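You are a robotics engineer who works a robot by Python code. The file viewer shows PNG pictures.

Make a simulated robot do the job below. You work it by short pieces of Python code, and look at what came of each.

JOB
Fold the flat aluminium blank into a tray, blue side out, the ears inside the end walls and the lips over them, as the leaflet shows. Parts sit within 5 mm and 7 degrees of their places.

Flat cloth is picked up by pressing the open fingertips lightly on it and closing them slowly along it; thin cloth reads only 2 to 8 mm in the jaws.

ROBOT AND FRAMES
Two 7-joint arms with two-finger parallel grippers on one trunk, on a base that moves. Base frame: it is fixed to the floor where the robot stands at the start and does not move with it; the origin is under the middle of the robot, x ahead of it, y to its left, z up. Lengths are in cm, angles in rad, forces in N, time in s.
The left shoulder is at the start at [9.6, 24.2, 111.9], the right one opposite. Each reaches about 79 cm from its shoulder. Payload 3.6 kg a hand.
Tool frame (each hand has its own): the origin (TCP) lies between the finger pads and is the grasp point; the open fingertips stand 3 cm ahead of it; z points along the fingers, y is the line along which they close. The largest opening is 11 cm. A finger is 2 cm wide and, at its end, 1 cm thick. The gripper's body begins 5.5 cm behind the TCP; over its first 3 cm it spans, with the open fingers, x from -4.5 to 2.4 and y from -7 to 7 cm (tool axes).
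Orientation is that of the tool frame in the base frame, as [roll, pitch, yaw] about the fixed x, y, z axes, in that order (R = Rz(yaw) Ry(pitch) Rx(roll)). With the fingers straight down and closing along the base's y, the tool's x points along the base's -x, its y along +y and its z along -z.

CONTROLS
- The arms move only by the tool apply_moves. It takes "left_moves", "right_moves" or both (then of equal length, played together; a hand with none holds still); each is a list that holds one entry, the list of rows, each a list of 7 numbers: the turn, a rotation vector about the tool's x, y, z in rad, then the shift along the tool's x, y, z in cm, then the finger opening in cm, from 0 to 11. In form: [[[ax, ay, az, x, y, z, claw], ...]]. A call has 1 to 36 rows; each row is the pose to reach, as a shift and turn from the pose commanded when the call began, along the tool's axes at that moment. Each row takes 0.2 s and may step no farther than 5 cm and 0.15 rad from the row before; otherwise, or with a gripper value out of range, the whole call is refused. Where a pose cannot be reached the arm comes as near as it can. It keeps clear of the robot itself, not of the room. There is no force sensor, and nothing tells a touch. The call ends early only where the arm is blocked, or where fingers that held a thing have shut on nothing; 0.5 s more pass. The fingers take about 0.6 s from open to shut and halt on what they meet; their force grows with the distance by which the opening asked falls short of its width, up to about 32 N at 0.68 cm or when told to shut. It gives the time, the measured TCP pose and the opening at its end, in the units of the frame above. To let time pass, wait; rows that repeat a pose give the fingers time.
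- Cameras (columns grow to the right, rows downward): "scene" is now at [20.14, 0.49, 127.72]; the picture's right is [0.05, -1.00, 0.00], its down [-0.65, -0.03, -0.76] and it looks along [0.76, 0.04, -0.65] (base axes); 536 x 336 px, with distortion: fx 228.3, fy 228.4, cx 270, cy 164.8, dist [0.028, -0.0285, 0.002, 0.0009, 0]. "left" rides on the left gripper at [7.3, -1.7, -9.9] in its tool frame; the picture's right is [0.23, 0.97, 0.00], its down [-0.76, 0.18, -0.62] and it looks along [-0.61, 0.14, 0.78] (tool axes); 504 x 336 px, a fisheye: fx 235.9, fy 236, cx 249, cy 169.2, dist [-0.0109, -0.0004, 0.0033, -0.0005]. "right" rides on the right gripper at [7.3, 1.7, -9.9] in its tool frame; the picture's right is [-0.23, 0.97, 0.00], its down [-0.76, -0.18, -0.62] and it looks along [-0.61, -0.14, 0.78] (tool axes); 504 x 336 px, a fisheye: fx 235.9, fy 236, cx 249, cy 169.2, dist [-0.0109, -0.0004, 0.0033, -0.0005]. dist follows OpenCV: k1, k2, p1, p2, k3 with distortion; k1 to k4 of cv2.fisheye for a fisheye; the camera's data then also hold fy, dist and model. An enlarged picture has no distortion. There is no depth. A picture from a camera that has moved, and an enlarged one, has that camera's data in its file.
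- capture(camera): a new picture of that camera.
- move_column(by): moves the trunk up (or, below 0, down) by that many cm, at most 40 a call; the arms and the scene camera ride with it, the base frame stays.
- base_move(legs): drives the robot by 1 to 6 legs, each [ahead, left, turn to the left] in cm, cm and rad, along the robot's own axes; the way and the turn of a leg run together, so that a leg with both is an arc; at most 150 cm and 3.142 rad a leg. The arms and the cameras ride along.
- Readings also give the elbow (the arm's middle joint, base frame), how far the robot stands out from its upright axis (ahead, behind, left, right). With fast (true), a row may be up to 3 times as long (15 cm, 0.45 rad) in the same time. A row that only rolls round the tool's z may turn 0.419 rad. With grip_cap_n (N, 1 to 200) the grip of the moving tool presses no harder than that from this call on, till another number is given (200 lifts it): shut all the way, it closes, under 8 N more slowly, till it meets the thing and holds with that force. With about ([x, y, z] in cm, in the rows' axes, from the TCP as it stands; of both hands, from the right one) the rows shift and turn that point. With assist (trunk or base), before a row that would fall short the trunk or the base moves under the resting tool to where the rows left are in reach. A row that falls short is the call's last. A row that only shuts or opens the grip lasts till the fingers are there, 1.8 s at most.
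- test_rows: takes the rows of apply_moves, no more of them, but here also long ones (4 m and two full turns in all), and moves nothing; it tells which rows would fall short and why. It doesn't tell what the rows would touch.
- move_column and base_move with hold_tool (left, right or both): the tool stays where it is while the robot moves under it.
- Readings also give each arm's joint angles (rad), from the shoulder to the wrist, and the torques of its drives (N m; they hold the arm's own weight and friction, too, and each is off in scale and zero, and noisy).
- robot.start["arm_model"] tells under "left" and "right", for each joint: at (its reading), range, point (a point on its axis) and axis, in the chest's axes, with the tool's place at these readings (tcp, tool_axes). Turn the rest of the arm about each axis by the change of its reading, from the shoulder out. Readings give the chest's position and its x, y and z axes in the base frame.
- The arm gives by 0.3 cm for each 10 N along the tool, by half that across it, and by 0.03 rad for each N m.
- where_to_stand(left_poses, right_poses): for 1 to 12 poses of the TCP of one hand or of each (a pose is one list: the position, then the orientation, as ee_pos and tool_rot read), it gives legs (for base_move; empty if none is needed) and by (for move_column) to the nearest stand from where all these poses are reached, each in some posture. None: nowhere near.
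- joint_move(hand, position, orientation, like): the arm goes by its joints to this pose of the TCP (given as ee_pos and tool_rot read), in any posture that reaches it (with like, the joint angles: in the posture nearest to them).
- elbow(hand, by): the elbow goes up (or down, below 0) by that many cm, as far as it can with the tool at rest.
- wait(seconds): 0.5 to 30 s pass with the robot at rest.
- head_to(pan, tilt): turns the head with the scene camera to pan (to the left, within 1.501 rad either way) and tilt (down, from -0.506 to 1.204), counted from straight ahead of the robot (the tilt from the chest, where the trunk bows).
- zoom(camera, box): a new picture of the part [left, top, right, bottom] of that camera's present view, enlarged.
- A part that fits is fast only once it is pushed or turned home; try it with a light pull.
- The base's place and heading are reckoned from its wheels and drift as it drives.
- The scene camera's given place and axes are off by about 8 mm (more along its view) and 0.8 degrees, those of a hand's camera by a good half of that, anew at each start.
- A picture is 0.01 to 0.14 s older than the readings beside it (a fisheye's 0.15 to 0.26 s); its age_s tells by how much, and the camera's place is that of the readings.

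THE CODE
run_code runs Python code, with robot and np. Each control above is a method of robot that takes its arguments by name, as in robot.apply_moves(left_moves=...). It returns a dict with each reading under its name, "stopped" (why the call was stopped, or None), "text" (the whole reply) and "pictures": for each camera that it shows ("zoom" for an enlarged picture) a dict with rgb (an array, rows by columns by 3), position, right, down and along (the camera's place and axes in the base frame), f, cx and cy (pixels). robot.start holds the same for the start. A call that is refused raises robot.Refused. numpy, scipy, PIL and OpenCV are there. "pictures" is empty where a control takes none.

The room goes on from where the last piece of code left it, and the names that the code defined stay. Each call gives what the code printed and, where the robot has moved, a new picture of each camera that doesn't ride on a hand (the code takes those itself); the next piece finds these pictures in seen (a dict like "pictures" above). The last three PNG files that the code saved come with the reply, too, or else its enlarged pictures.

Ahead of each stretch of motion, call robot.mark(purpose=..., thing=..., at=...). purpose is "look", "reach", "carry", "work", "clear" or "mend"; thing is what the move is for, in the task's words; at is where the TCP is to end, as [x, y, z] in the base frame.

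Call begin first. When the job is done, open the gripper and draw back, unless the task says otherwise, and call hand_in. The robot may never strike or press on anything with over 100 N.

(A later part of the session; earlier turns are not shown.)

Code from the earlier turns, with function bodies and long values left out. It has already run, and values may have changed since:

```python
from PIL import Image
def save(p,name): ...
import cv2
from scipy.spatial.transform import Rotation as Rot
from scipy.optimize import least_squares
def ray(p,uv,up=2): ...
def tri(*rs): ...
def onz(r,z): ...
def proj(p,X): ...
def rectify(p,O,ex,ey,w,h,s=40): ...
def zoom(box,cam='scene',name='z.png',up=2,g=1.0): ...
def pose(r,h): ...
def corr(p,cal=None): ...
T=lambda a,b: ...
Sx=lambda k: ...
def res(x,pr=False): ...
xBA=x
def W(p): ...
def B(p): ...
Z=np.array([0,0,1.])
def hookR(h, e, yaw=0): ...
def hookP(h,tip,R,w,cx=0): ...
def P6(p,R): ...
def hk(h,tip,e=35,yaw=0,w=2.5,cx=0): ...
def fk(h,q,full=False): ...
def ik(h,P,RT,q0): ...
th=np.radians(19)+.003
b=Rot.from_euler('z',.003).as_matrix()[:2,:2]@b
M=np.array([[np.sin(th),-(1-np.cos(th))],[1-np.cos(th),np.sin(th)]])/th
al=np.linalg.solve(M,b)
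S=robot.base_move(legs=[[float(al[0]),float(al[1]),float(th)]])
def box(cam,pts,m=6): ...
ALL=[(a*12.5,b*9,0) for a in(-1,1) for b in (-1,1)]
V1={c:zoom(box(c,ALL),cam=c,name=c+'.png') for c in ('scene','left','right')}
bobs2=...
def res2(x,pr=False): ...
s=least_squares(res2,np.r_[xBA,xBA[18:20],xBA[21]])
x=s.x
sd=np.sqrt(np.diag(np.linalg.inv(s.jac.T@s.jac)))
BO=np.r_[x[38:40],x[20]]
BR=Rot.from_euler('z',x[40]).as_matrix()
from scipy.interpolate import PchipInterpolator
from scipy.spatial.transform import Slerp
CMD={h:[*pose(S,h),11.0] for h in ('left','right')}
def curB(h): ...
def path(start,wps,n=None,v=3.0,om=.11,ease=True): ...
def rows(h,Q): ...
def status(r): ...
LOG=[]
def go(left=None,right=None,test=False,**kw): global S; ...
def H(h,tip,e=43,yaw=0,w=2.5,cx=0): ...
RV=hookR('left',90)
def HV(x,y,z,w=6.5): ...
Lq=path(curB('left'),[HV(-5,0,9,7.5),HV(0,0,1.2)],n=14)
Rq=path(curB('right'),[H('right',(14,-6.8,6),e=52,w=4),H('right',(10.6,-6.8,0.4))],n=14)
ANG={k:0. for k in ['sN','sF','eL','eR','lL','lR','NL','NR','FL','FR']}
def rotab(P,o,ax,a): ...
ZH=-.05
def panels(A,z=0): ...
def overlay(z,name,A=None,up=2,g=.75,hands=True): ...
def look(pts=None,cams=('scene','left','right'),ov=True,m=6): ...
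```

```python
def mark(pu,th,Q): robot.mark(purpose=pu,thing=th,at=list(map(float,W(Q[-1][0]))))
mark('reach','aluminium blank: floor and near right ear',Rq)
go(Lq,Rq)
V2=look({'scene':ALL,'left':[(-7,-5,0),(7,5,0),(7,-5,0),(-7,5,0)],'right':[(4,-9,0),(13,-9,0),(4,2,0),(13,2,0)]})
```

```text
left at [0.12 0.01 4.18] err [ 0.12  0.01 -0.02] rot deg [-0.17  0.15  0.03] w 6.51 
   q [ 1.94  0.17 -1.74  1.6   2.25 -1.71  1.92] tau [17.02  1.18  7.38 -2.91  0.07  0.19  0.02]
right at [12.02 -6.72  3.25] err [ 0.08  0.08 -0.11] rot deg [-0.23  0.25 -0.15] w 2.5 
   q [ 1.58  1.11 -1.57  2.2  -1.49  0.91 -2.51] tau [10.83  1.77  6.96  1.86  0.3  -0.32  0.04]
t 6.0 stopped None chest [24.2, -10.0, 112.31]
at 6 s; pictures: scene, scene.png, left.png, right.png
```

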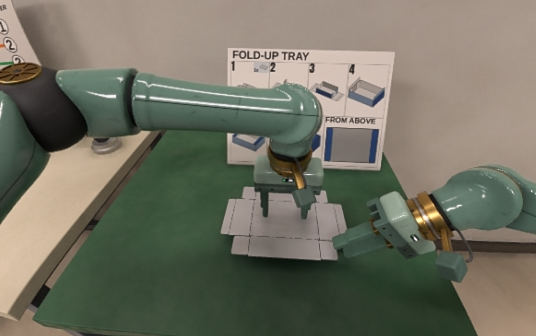

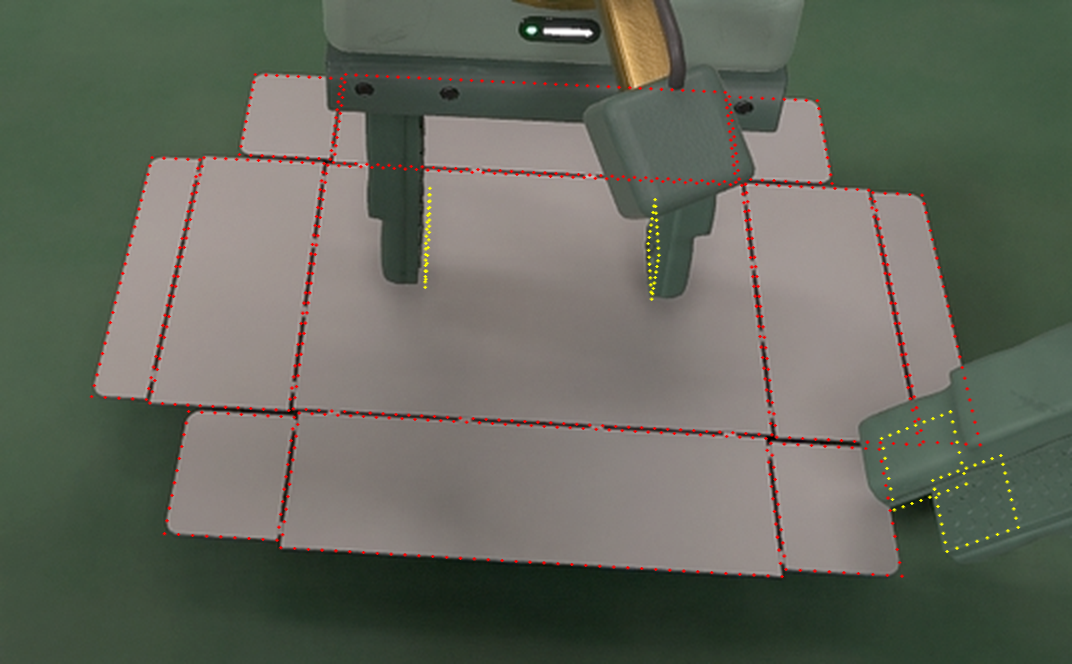

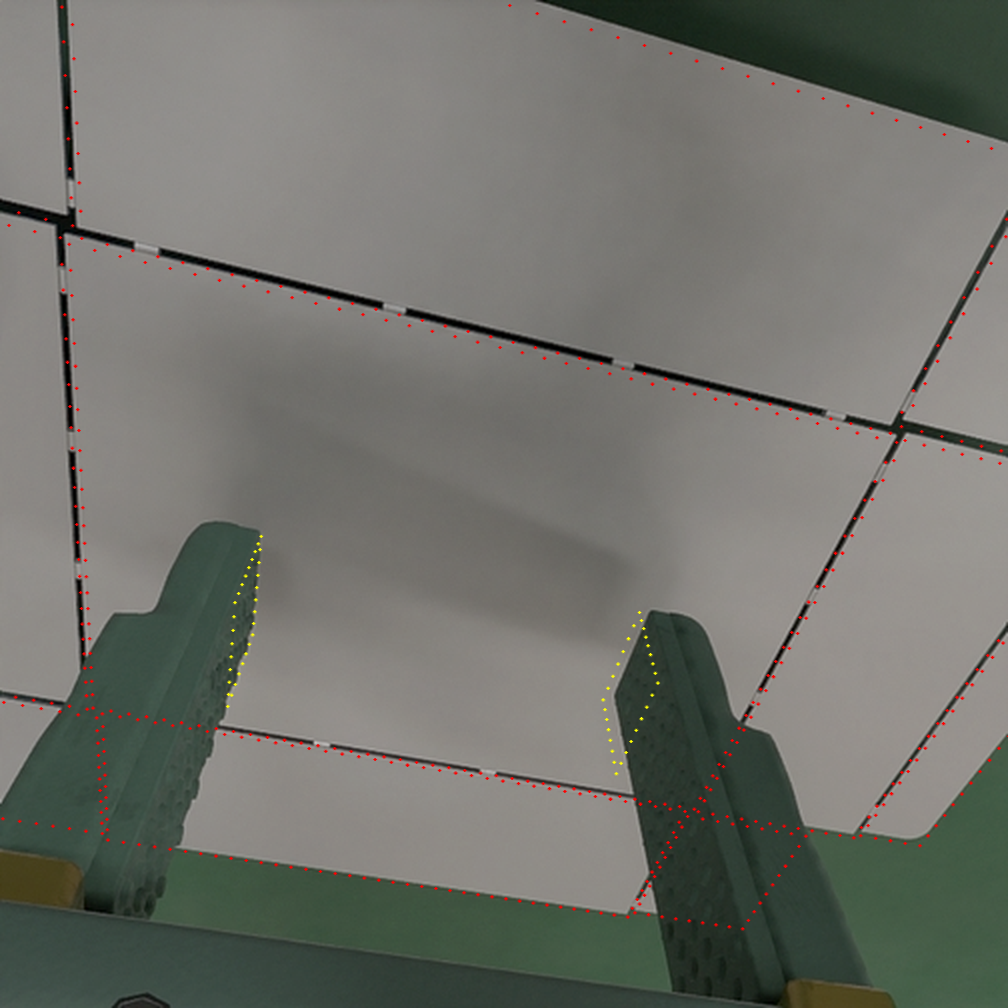

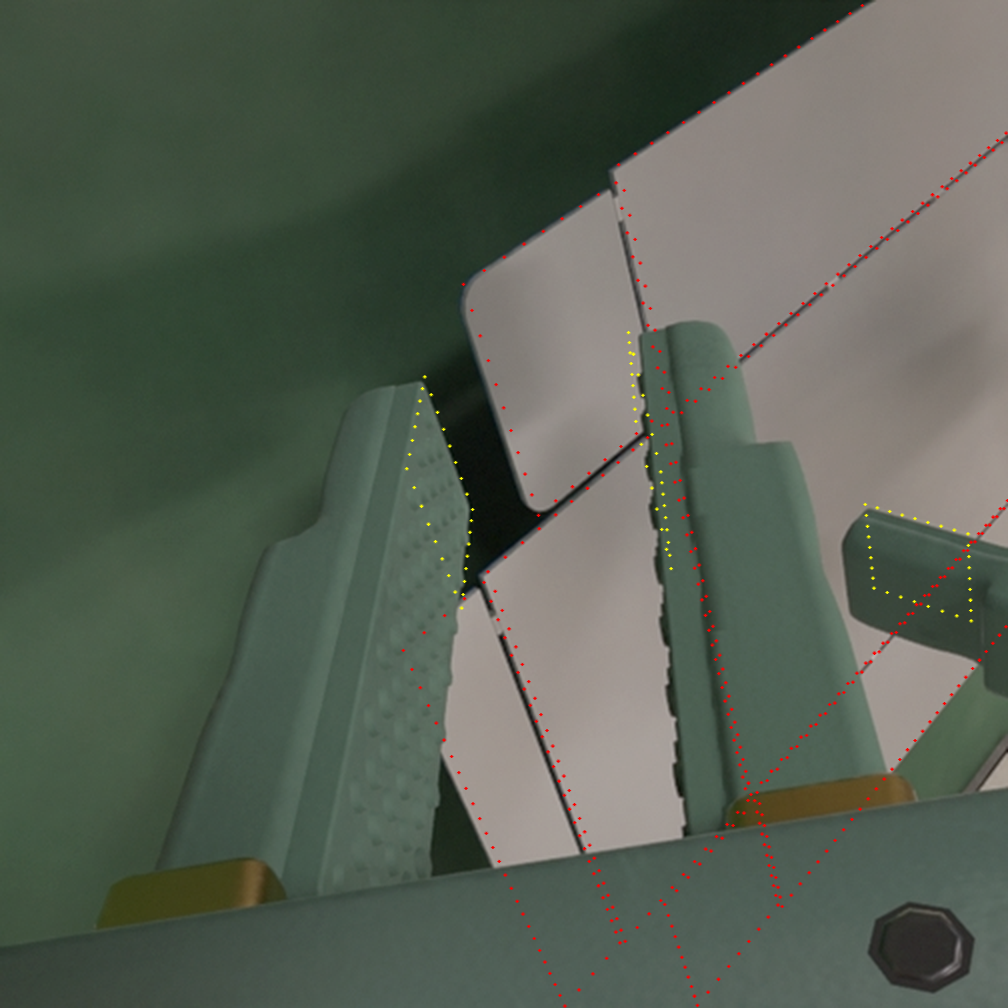

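```python
def force(h,r1,r0):
    P,RT,pts,axs=fk(h,r1[h+'_joint angles'],True); CA=np.array(r1['chest axes']).T
    tip=P+3*RT[:,2]; J=np.cross(axs,(tip-pts)/100)
    dt=np.array(r1[h+'_joint torques'])-np.array(r0[h+'_joint torques']); wt=1/np.array([.6,.6,.3,.3,.12,.12,.12])
    F=np.linalg.lstsq(J*wt[:,None],dt*wt,rcond=None)[0]; return BR.T@CA@F,dt-J@F
Sfree=S
Lq=[HV(0,0,.4),HV(0,0,-.1),HV(0,0,-.45),HV(0,0,-.75)]
mark('work','hold down the floor of the blank',Lq); go(Lq); print(force('left',S,Sfree))
V3=look({'scene':ALL,'left':[(-7,-5,0),(7,5,0),(7,-5,0),(-7,5,0)],'right':[(4,-9,0),(13,-9,0),(4,2,0),(13,2,0)]})
```

```text
left at [0.08 0.01 2.81] err [0.08 0.01 0.56] rot deg [-0.06  0.03  0.03] w 6.47 
   q [ 1.91  0.17 -1.75  1.6   2.21 -1.69  1.91] tau [10.18  0.32  1.87 -2.75 -0.13  0.27  0.  ]
right at [12.01 -6.83  3.22] err [ 0.07 -0.03 -0.14] rot deg [-0.23  0.02 -0.09] w 2.5 
   q [ 1.58  1.11 -1.57  2.2  -1.49  0.91 -2.51] tau [10.01  0.49  6.84  1.33  0.4  -0.41 -0.04]
t 7.0 stopped None chest [24.24, -10.02, 112.28]
(array([  1.  ,   1.32, -18.51]), array([ 0.02, -0.24, -0.03, -0.21,  0.04, -0.01, -0.02]))
at 7 s; pictures: scene, scene.png, left.png, right.png
```

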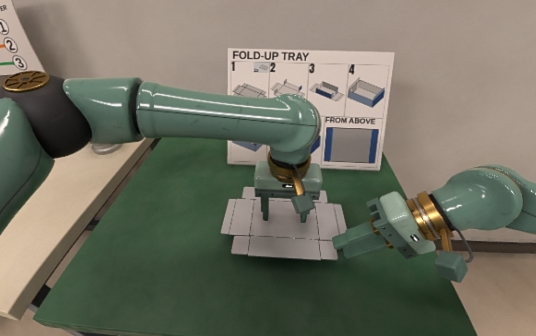

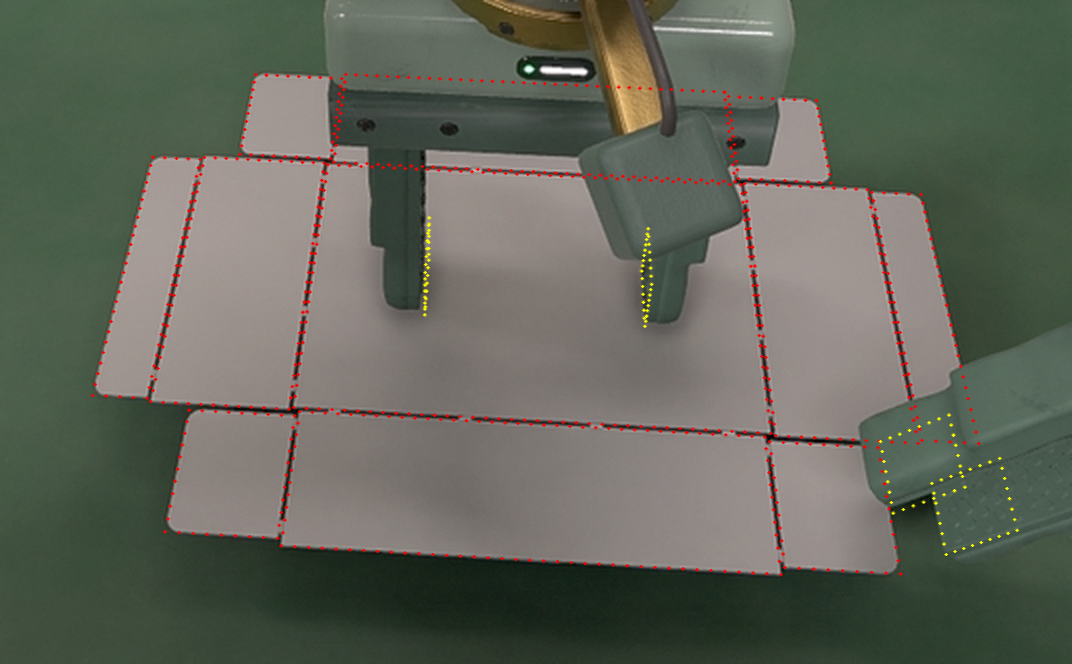

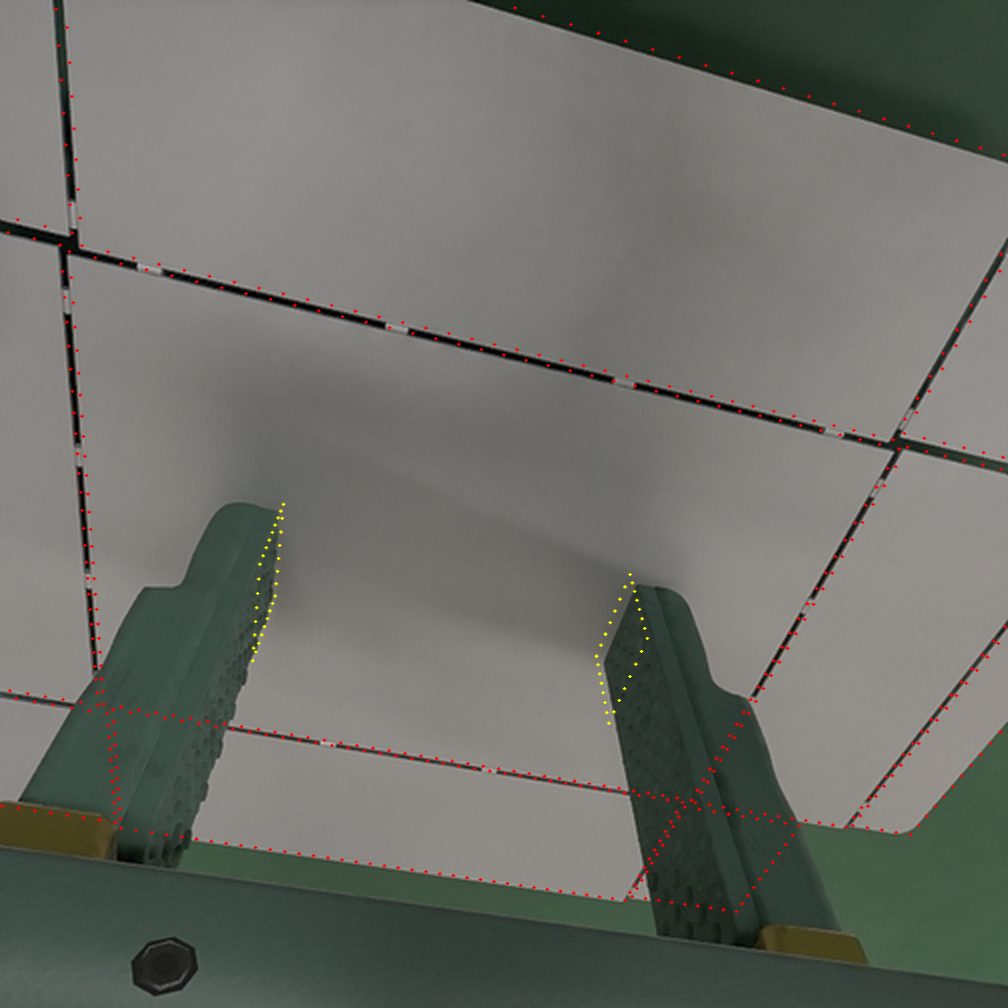

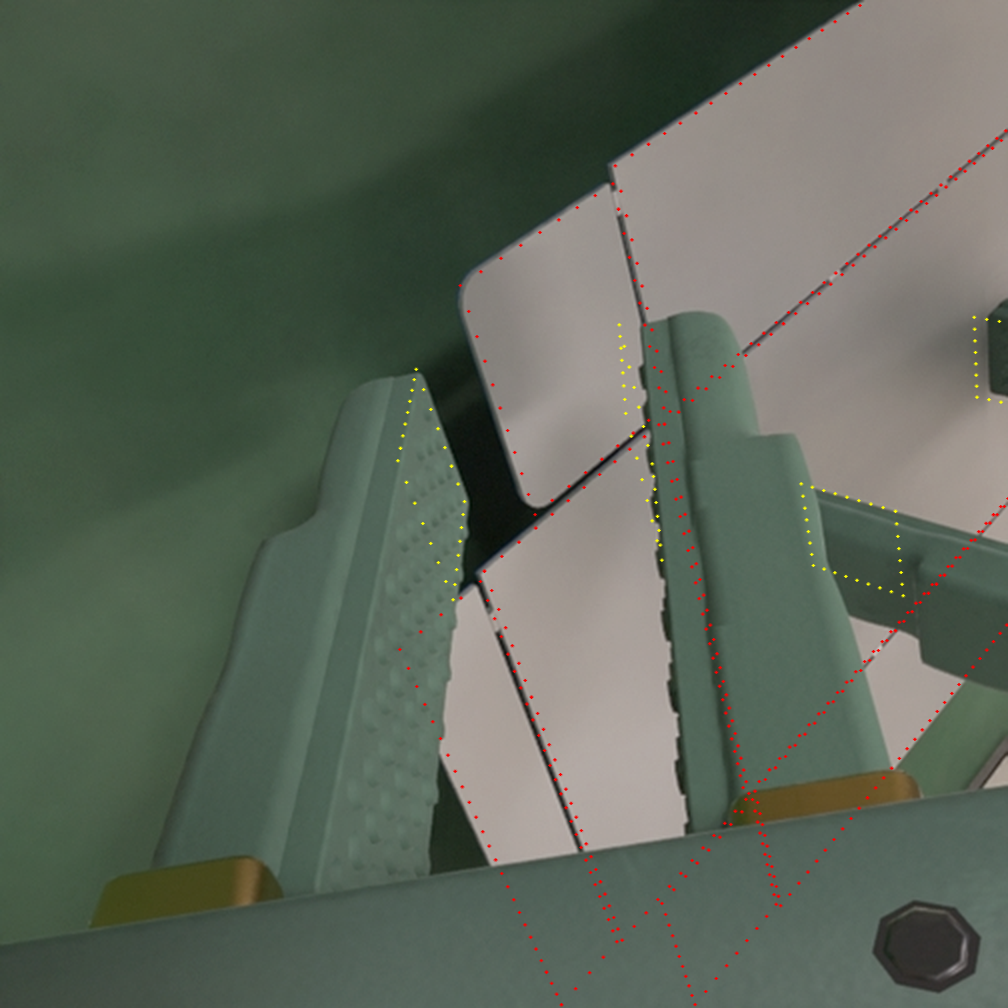

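```python
ZM=-.13  # mid-plane of sheet as the fingers feel it
def arc(h,hinge,out,L,r,ths,e=43,s0=None,w=2.5):
    hinge=np.array(hinge,float); out=np.array(out,float); d=hookR(h,e)[:,2]; s1=L-r; s0=s0 or s1+.35; Q=[]
    for t in ths:
        a=np.radians(t); u=np.cos(a)*out+np.sin(a)*Z; nn=np.sin(a)*out-np.cos(a)*Z
        tip=hinge+.06*nn+(L*u+np.interp(t,[0,e],[s0,s1])*d if t<e else r*u)
        Q.append(H(h,tip,e,w=w))
    return Q
SfreeR=S
Rq=[H('right',(10.1,-6.8,-.25)),H('right',(9.45,-6.8,-.85)),H('right',(8.8,-6.8,-1.25))]
mark('reach','near right ear',Rq); go([HV(0,0,-.95),HV(0,0,-1.1)],Rq); SfreeR=S
Rq=arc('right',(6.48,-6.8,ZM),(1,0,0),3,2.2,[3,12,22,32,42])
mark('work','fold near right ear',Rq); go(None,Rq); print(force('right',S,SfreeR),force('left',S,Sfree))
ANG['NR']=40
V=look({'scene':ALL,'left':[(4,-9,0),(10,-9,2),(4,-2,0),(11,-2,2)],'right':[(4,-9,0),(11,-9,2),(4,0,0),(11,0,2)]})
```

```text
left at [0.08 0.01 2.8 ] err [0.08 0.01 0.9 ] rot deg [-0.    0.03  0.03] w 6.47 
   q [ 1.91  0.17 -1.75  1.59  2.21 -1.69  1.91] tau [ 8.38 -0.35  0.04 -2.47  0.    0.19  0.05]
right at [10.09 -6.76  1.68] err [-0.05  0.04 -0.03] rot deg [-0.23  0.02 -0.09] w 2.5 
   q [ 1.55  1.05 -1.59  2.18 -1.56  0.86 -2.44] tau [10.91  0.75  7.17  1.64  0.4  -0.32 -0.03]
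t 8.6 stopped None chest [24.21, -10.01, 112.26]
left at [0.09 0.02 2.8 ] err [0.09 0.02 0.9 ] rot deg [ 0.06  0.03 -0.03] w 6.47 
   q [ 1.91  0.17 -1.75  1.59  2.21 -1.69  1.91] tau [ 7.65 -0.16 -0.42 -2.59 -0.15  0.37  0.09]
right at [ 9.41 -6.94  4.13] err [-0.09 -0.14 -0.11] rot deg [-0.17 -0.04 -0.14] w 2.57 
   q [ 1.59  1.04 -1.55  2.21 -1.56  0.9  -2.39] tau [12.53 -0.42  8.53  2.69  0.82 -0.79  0.01]
t 10.0 stopped None chest [24.22, -10.02, 112.26]
(array([-2.3 , -0.71,  3.94]), array([ 0.51, -0.13, -0.07,  0.09, -0.05,  0.01,  0.04])) (array([  1.58,   1.62, -26.03]), array([ 0.34, -0.35, -0.13, -0.28,  0.06,  0.  ,  0.07]))
at 10 s; pictures: scene, scene.png, left.png, right.png
```

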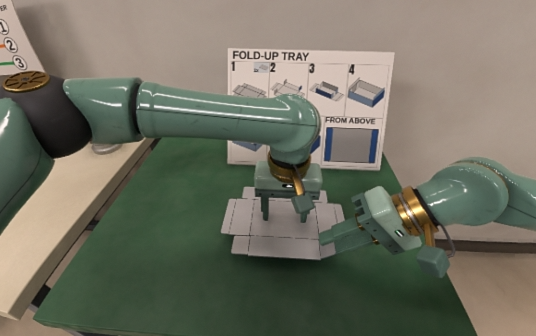

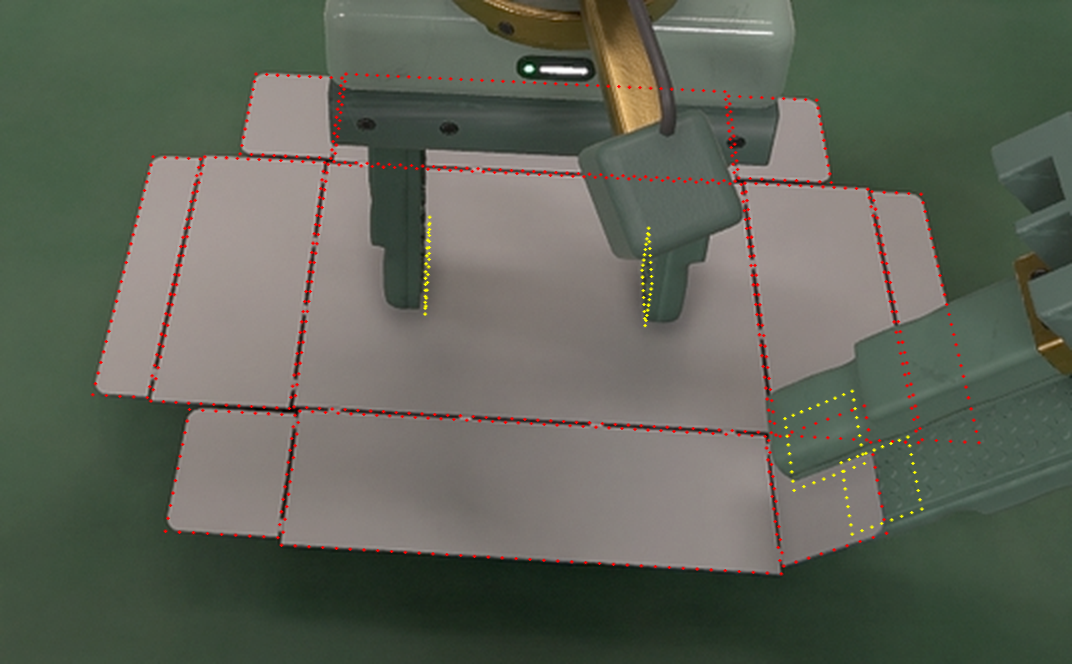

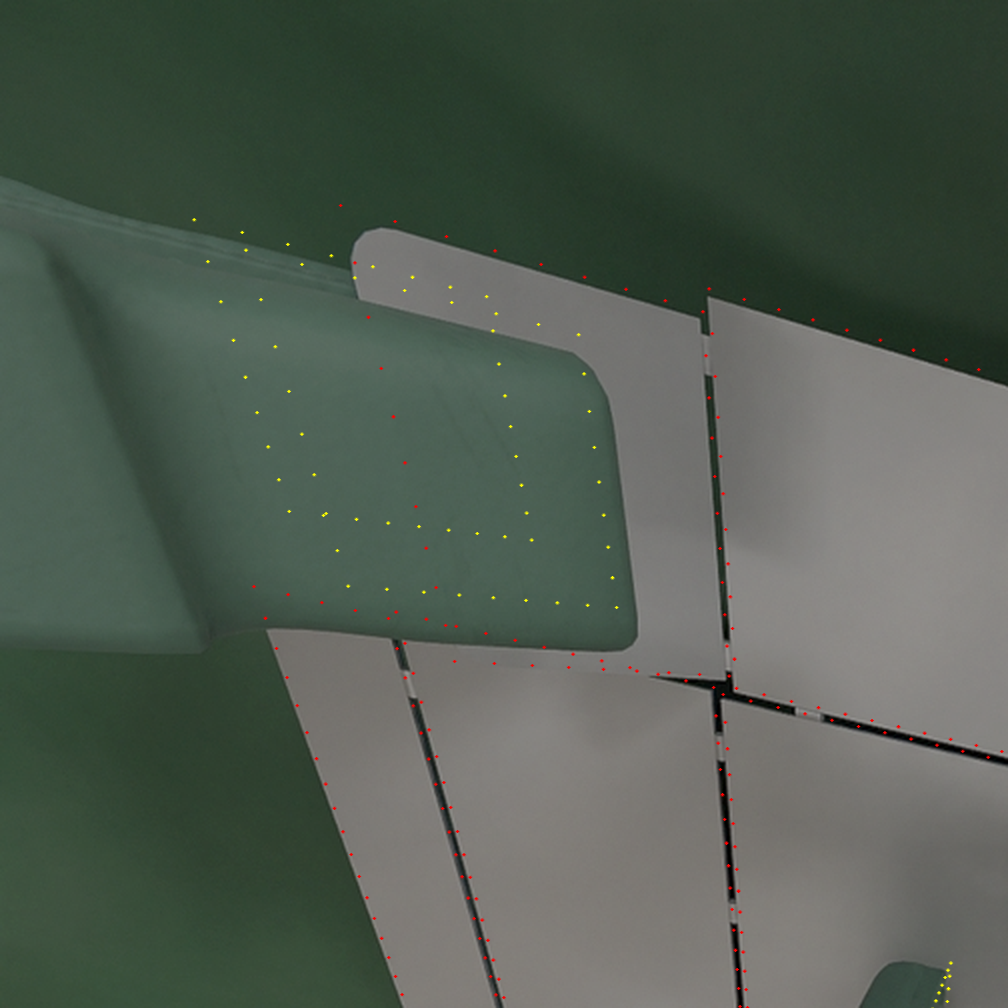

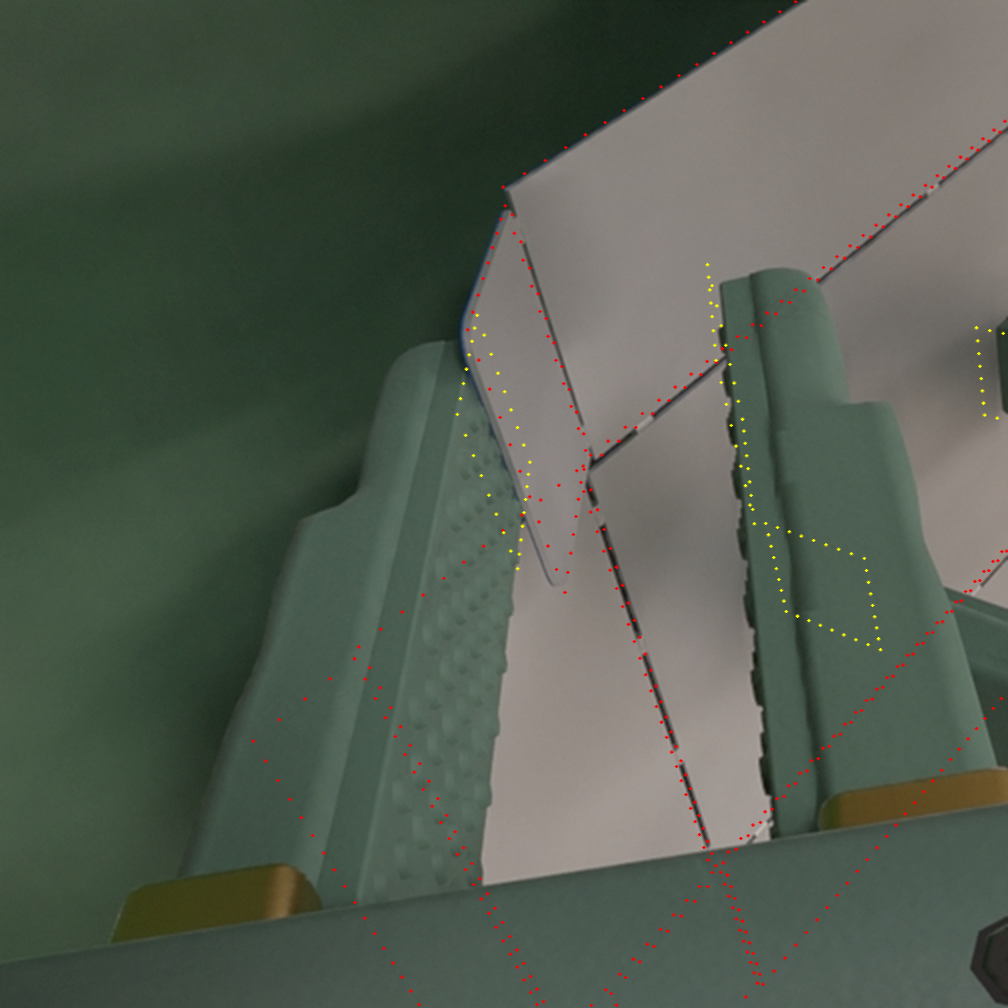

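```python
Rq=arc('right',(6.48,-6.8,ZM),(1,0,0),3,2.2,[53,65,77,87,93,96])
go(None,Rq); print(force('right',S,SfreeR))
ANG['NR']=90
Vp=look({'scene':[(3,-9,0),(11,-9,0),(3,-2,3),(11,-2,3)],'right':[(4,-9,0),(9,-9,3),(4,-2,0),(9,-2,3)]},cams=('scene','right'))
Rq=[H('right',(7.2,-6.8,2.15)),H('right',(8.6,-6.8,2.3)),H('right',(10.0,-6.4,2.4))]
mark('clear','near right ear',Rq); go(None,Rq)
V=look({'scene':[(3,-9,0),(11,-9,0),(3,-2,3),(11,-2,3)],'left':[(4,-9,0),(8,-9,3),(4,-2,0),(8,-2,3)],'right':[(4,-9,0),(9,-9,3),(4,-2,0),(9,-2,3)]})
```

```text
left at [0.07 0.02 2.8 ] err [0.07 0.02 0.9 ] rot deg [ 0.11  0.09 -0.37] w 6.47 
   q [ 1.91  0.17 -1.75  1.6   2.2  -1.69  1.91] tau [ 7.25 -0.49 -0.1  -2.46  0.03  0.65  0.22]
right at [ 7.9  -6.75  5.1 ] err [0.25 0.05 0.08] rot deg [-0.17 -0.04 -0.09] w 2.56 
   q [ 1.62  0.98 -1.55  2.21 -1.59  0.91 -2.31] tau [11.36 -1.65  7.76  1.78  0.45 -1.17  0.02]
t 11.7 stopped None chest [24.2, -10.06, 112.27]
(array([-7.29,  2.  , -0.86]), array([ 0.33, -0.25, -0.03, -0.04, -0.  ,  0.02,  0.05]))
left at [0.07 0.02 2.8 ] err [0.07 0.02 0.9 ] rot deg [ 0.11 -0.09 -0.2 ] w 6.47 
   q [ 1.91  0.17 -1.75  1.59  2.2  -1.69  1.91] tau [ 7.85 -0.56 -0.69 -2.7   0.18  0.26  0.16]
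right at [11.39 -6.38  5.43] err [0.05 0.02 0.07] rot deg [-0.11  0.3  -0.09] w 2.48 
   q [ 1.6   1.09 -1.52  2.19 -1.49  0.96 -2.48] tau [11.3   0.25  7.06  1.09  0.31 -0.29  0.02]
t 12.6 stopped None chest [24.2, -10.01, 112.27]
at 13 s; pictures: scene, scene.png, left.png, right.png
```

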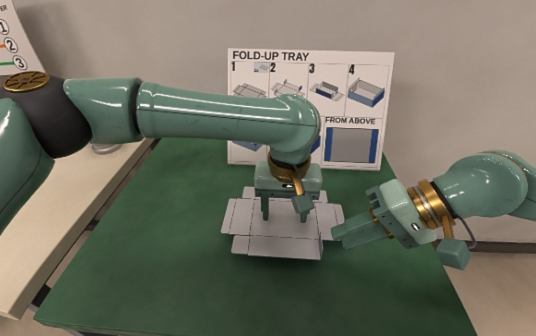

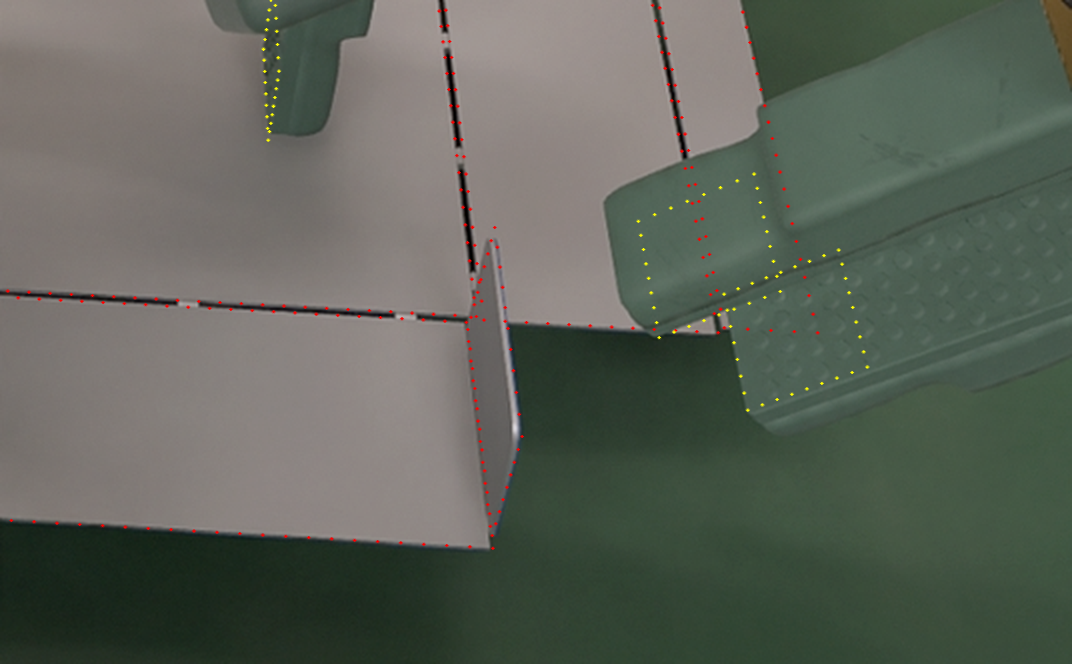

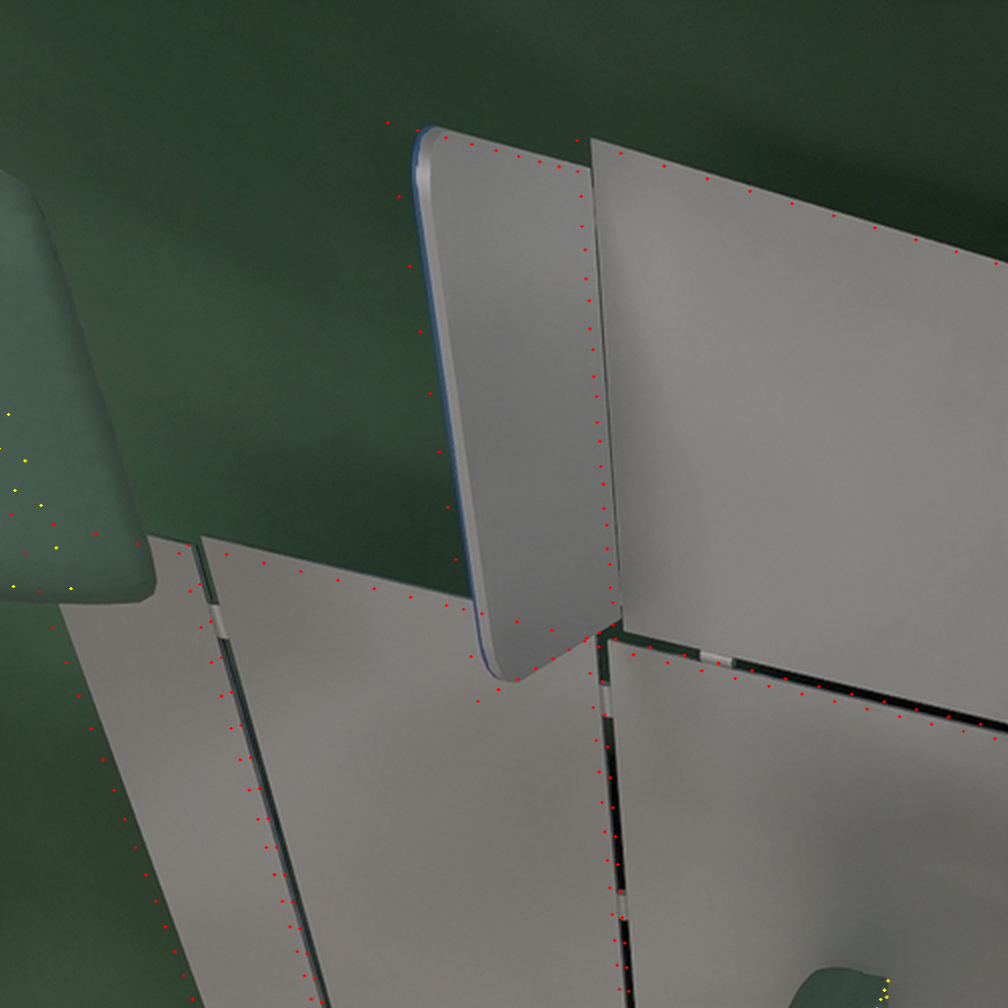

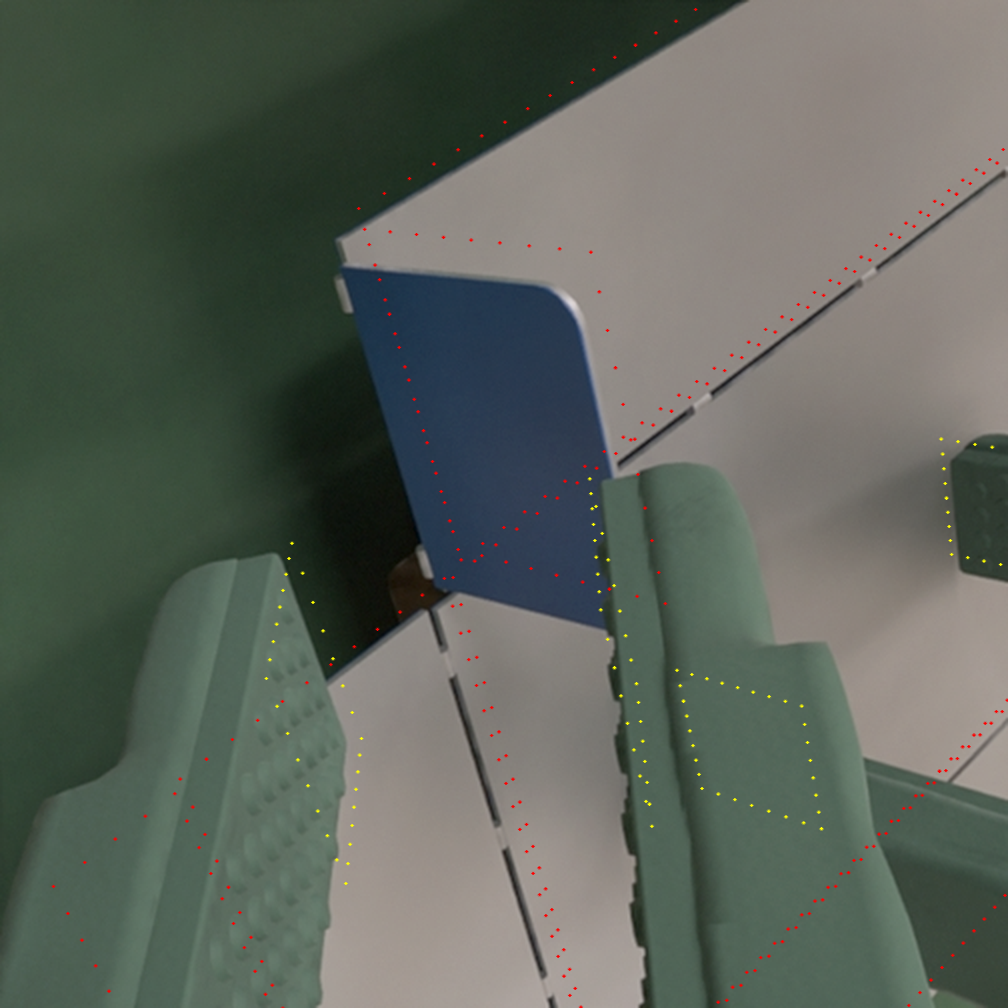

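```python
print('block corner',B(onz(ray(corr(V['right']),(390+20,572-20)),BO[2]-3.2)))
def ear_in(h,y):
    s=1 if h=='right' else -1
    return [H(h,(s*10.1,y,-.25)),H(h,(s*9.45,y,-.85)),H(h,(s*8.8,y,-1.25))]
def ear_fold(h,y,end=96):
    s=1 if h=='right' else -1
    return arc(h,(s*6.48,y,ZM),(s,0,0),3,2.2,[4,16,29,42,54,66,78,87,end-3,end])
Ra=path(curB('right'),[H('right',(10.8,3.5,2.0)),H('right',(10.7,6.8,0.5))],n=7)+ear_in('right',6.8)
Rb=ear_fold('right',6.8)
t=robot.test_rows(right_moves=rows('right',Ra+Rb))['text']; print(t)
if 'every row' in t:
    mark('reach','far right ear',Ra); go(None,Ra)
    V=look({'scene':[(3,9,0),(13,9,0),(3,2,0),(13,9,3)],'right':[(4,9,0),(12,9,3),(4,2,0),(12,2,3)]},cams=('scene','right'))
```

```text
block corner [ 4.68 -2.96 -3.2 ]
every row is in reach
left at [0.08 0.03 2.8 ] err [0.08 0.03 0.9 ] rot deg [ 0.11 -0.09 -0.09] w 6.47 
   q [ 1.91  0.17 -1.75  1.59  2.2  -1.69  1.91] tau [ 8.08 -0.55 -0.58 -2.75  0.1   0.26  0.16]
right at [10.15  6.8   1.77] err [0.01 0.   0.06] rot deg [-0.11  0.13  0.08] w 2.48 
   q [ 1.56  0.77 -1.51  1.59 -1.35  1.1  -2.87] tau [15.07  0.97  7.81  1.28  0.46 -0.24  0.03]
t 14.9 stopped None chest [24.19, -10.0, 112.31]
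at 15 s; pictures: scene, scene.png, right.png
```

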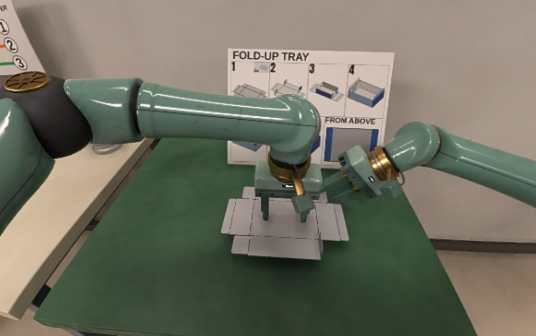

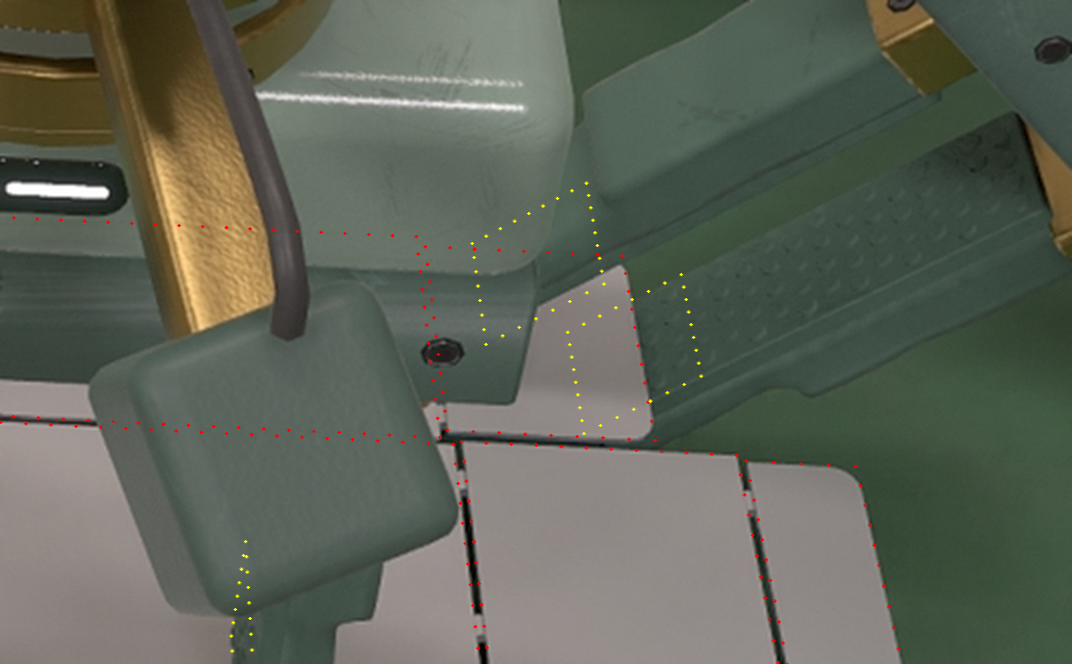

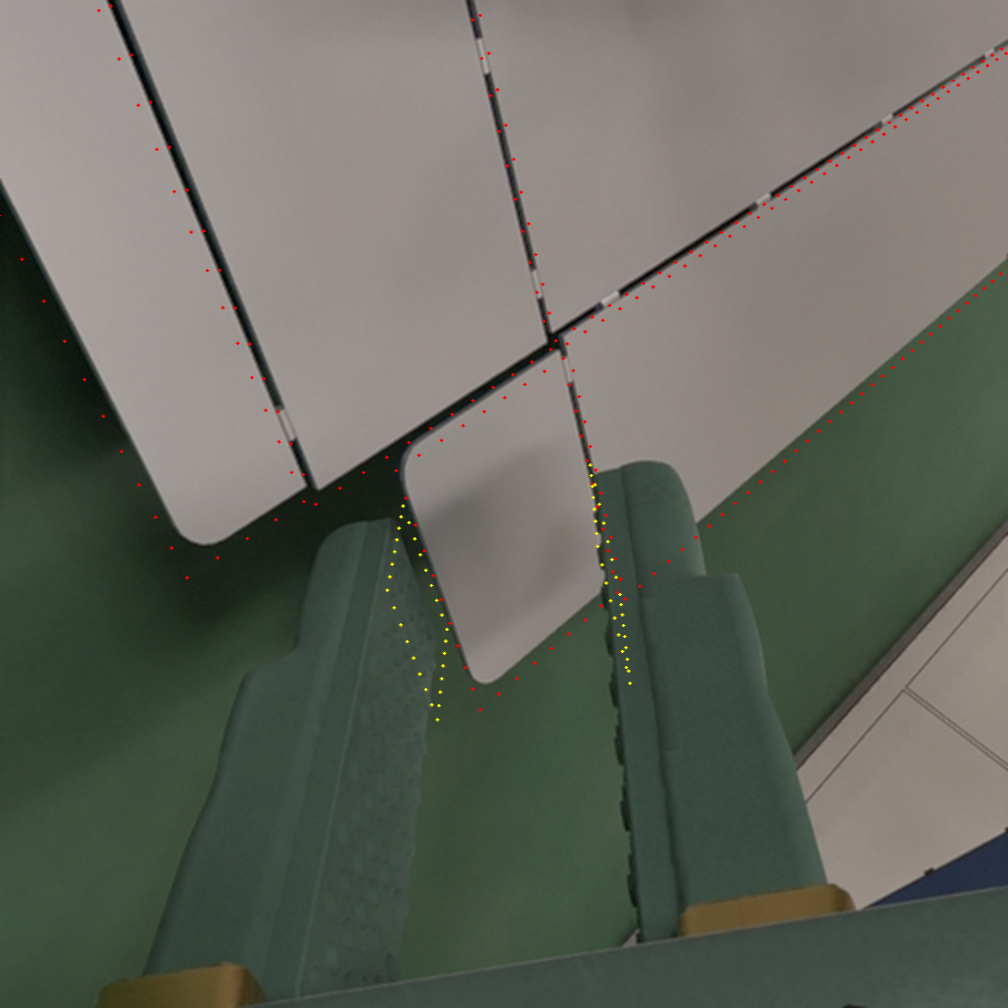

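```python
mark('work','fold far right ear',Rb); go(None,Rb)
Rq=[H('right',(7.2,6.8,2.2)),H('right',(8.6,6.6,2.8))]
mark('clear','far right ear',Rq); go(None,Rq)
ANG['FR']=90
P=[(4,9,0),(9,9,3),(4,2,0),(9,2,3)]
V=look({'scene':ALL,'left':P,'right':P})
```

```text
left at [0.06 0.06 2.8 ] err [0.06 0.06 0.9 ] rot deg [0.17 0.03 0.2 ] w 6.47 
   q [ 1.91  0.17 -1.75  1.6   2.21 -1.69  1.92] tau [ 7.52 -1.2  -0.18 -2.35 -0.01  0.48 -0.02]
right at [7.95 6.88 5.07] err [0.3  0.08 0.05] rot deg [-0.06 -0.21 -0.26] w 2.56 
   q [ 1.65  0.73 -1.53  1.62 -1.36  1.1  -2.77] tau [16.86 -3.16  9.56  3.2   1.4  -0.48  0.04]
t 17.3 stopped None chest [24.29, -10.0, 112.37]
left at [0.06 0.06 2.8 ] err [0.06 0.06 0.9 ] rot deg [ 0.29 -0.03  0.2 ] w 6.47 
   q [ 1.91  0.17 -1.75  1.59  2.21 -1.69  1.92] tau [ 7.62 -0.36 -0.34 -2.14  0.15  0.28 -0.05]
right at [9.93 6.66 5.74] err [-0.01  0.06 -0.02] rot deg [-0.23  0.02 -0.14] w 2.51 
   q [ 1.66  0.79 -1.52  1.63 -1.34  1.13 -2.82] tau [14.9  -0.03  7.91  0.96  0.55 -0.19 -0.05]
t 18.7 stopped None chest [24.26, -9.96, 112.37]
at 19 s; pictures: scene, scene.png, left.png, right.png
```

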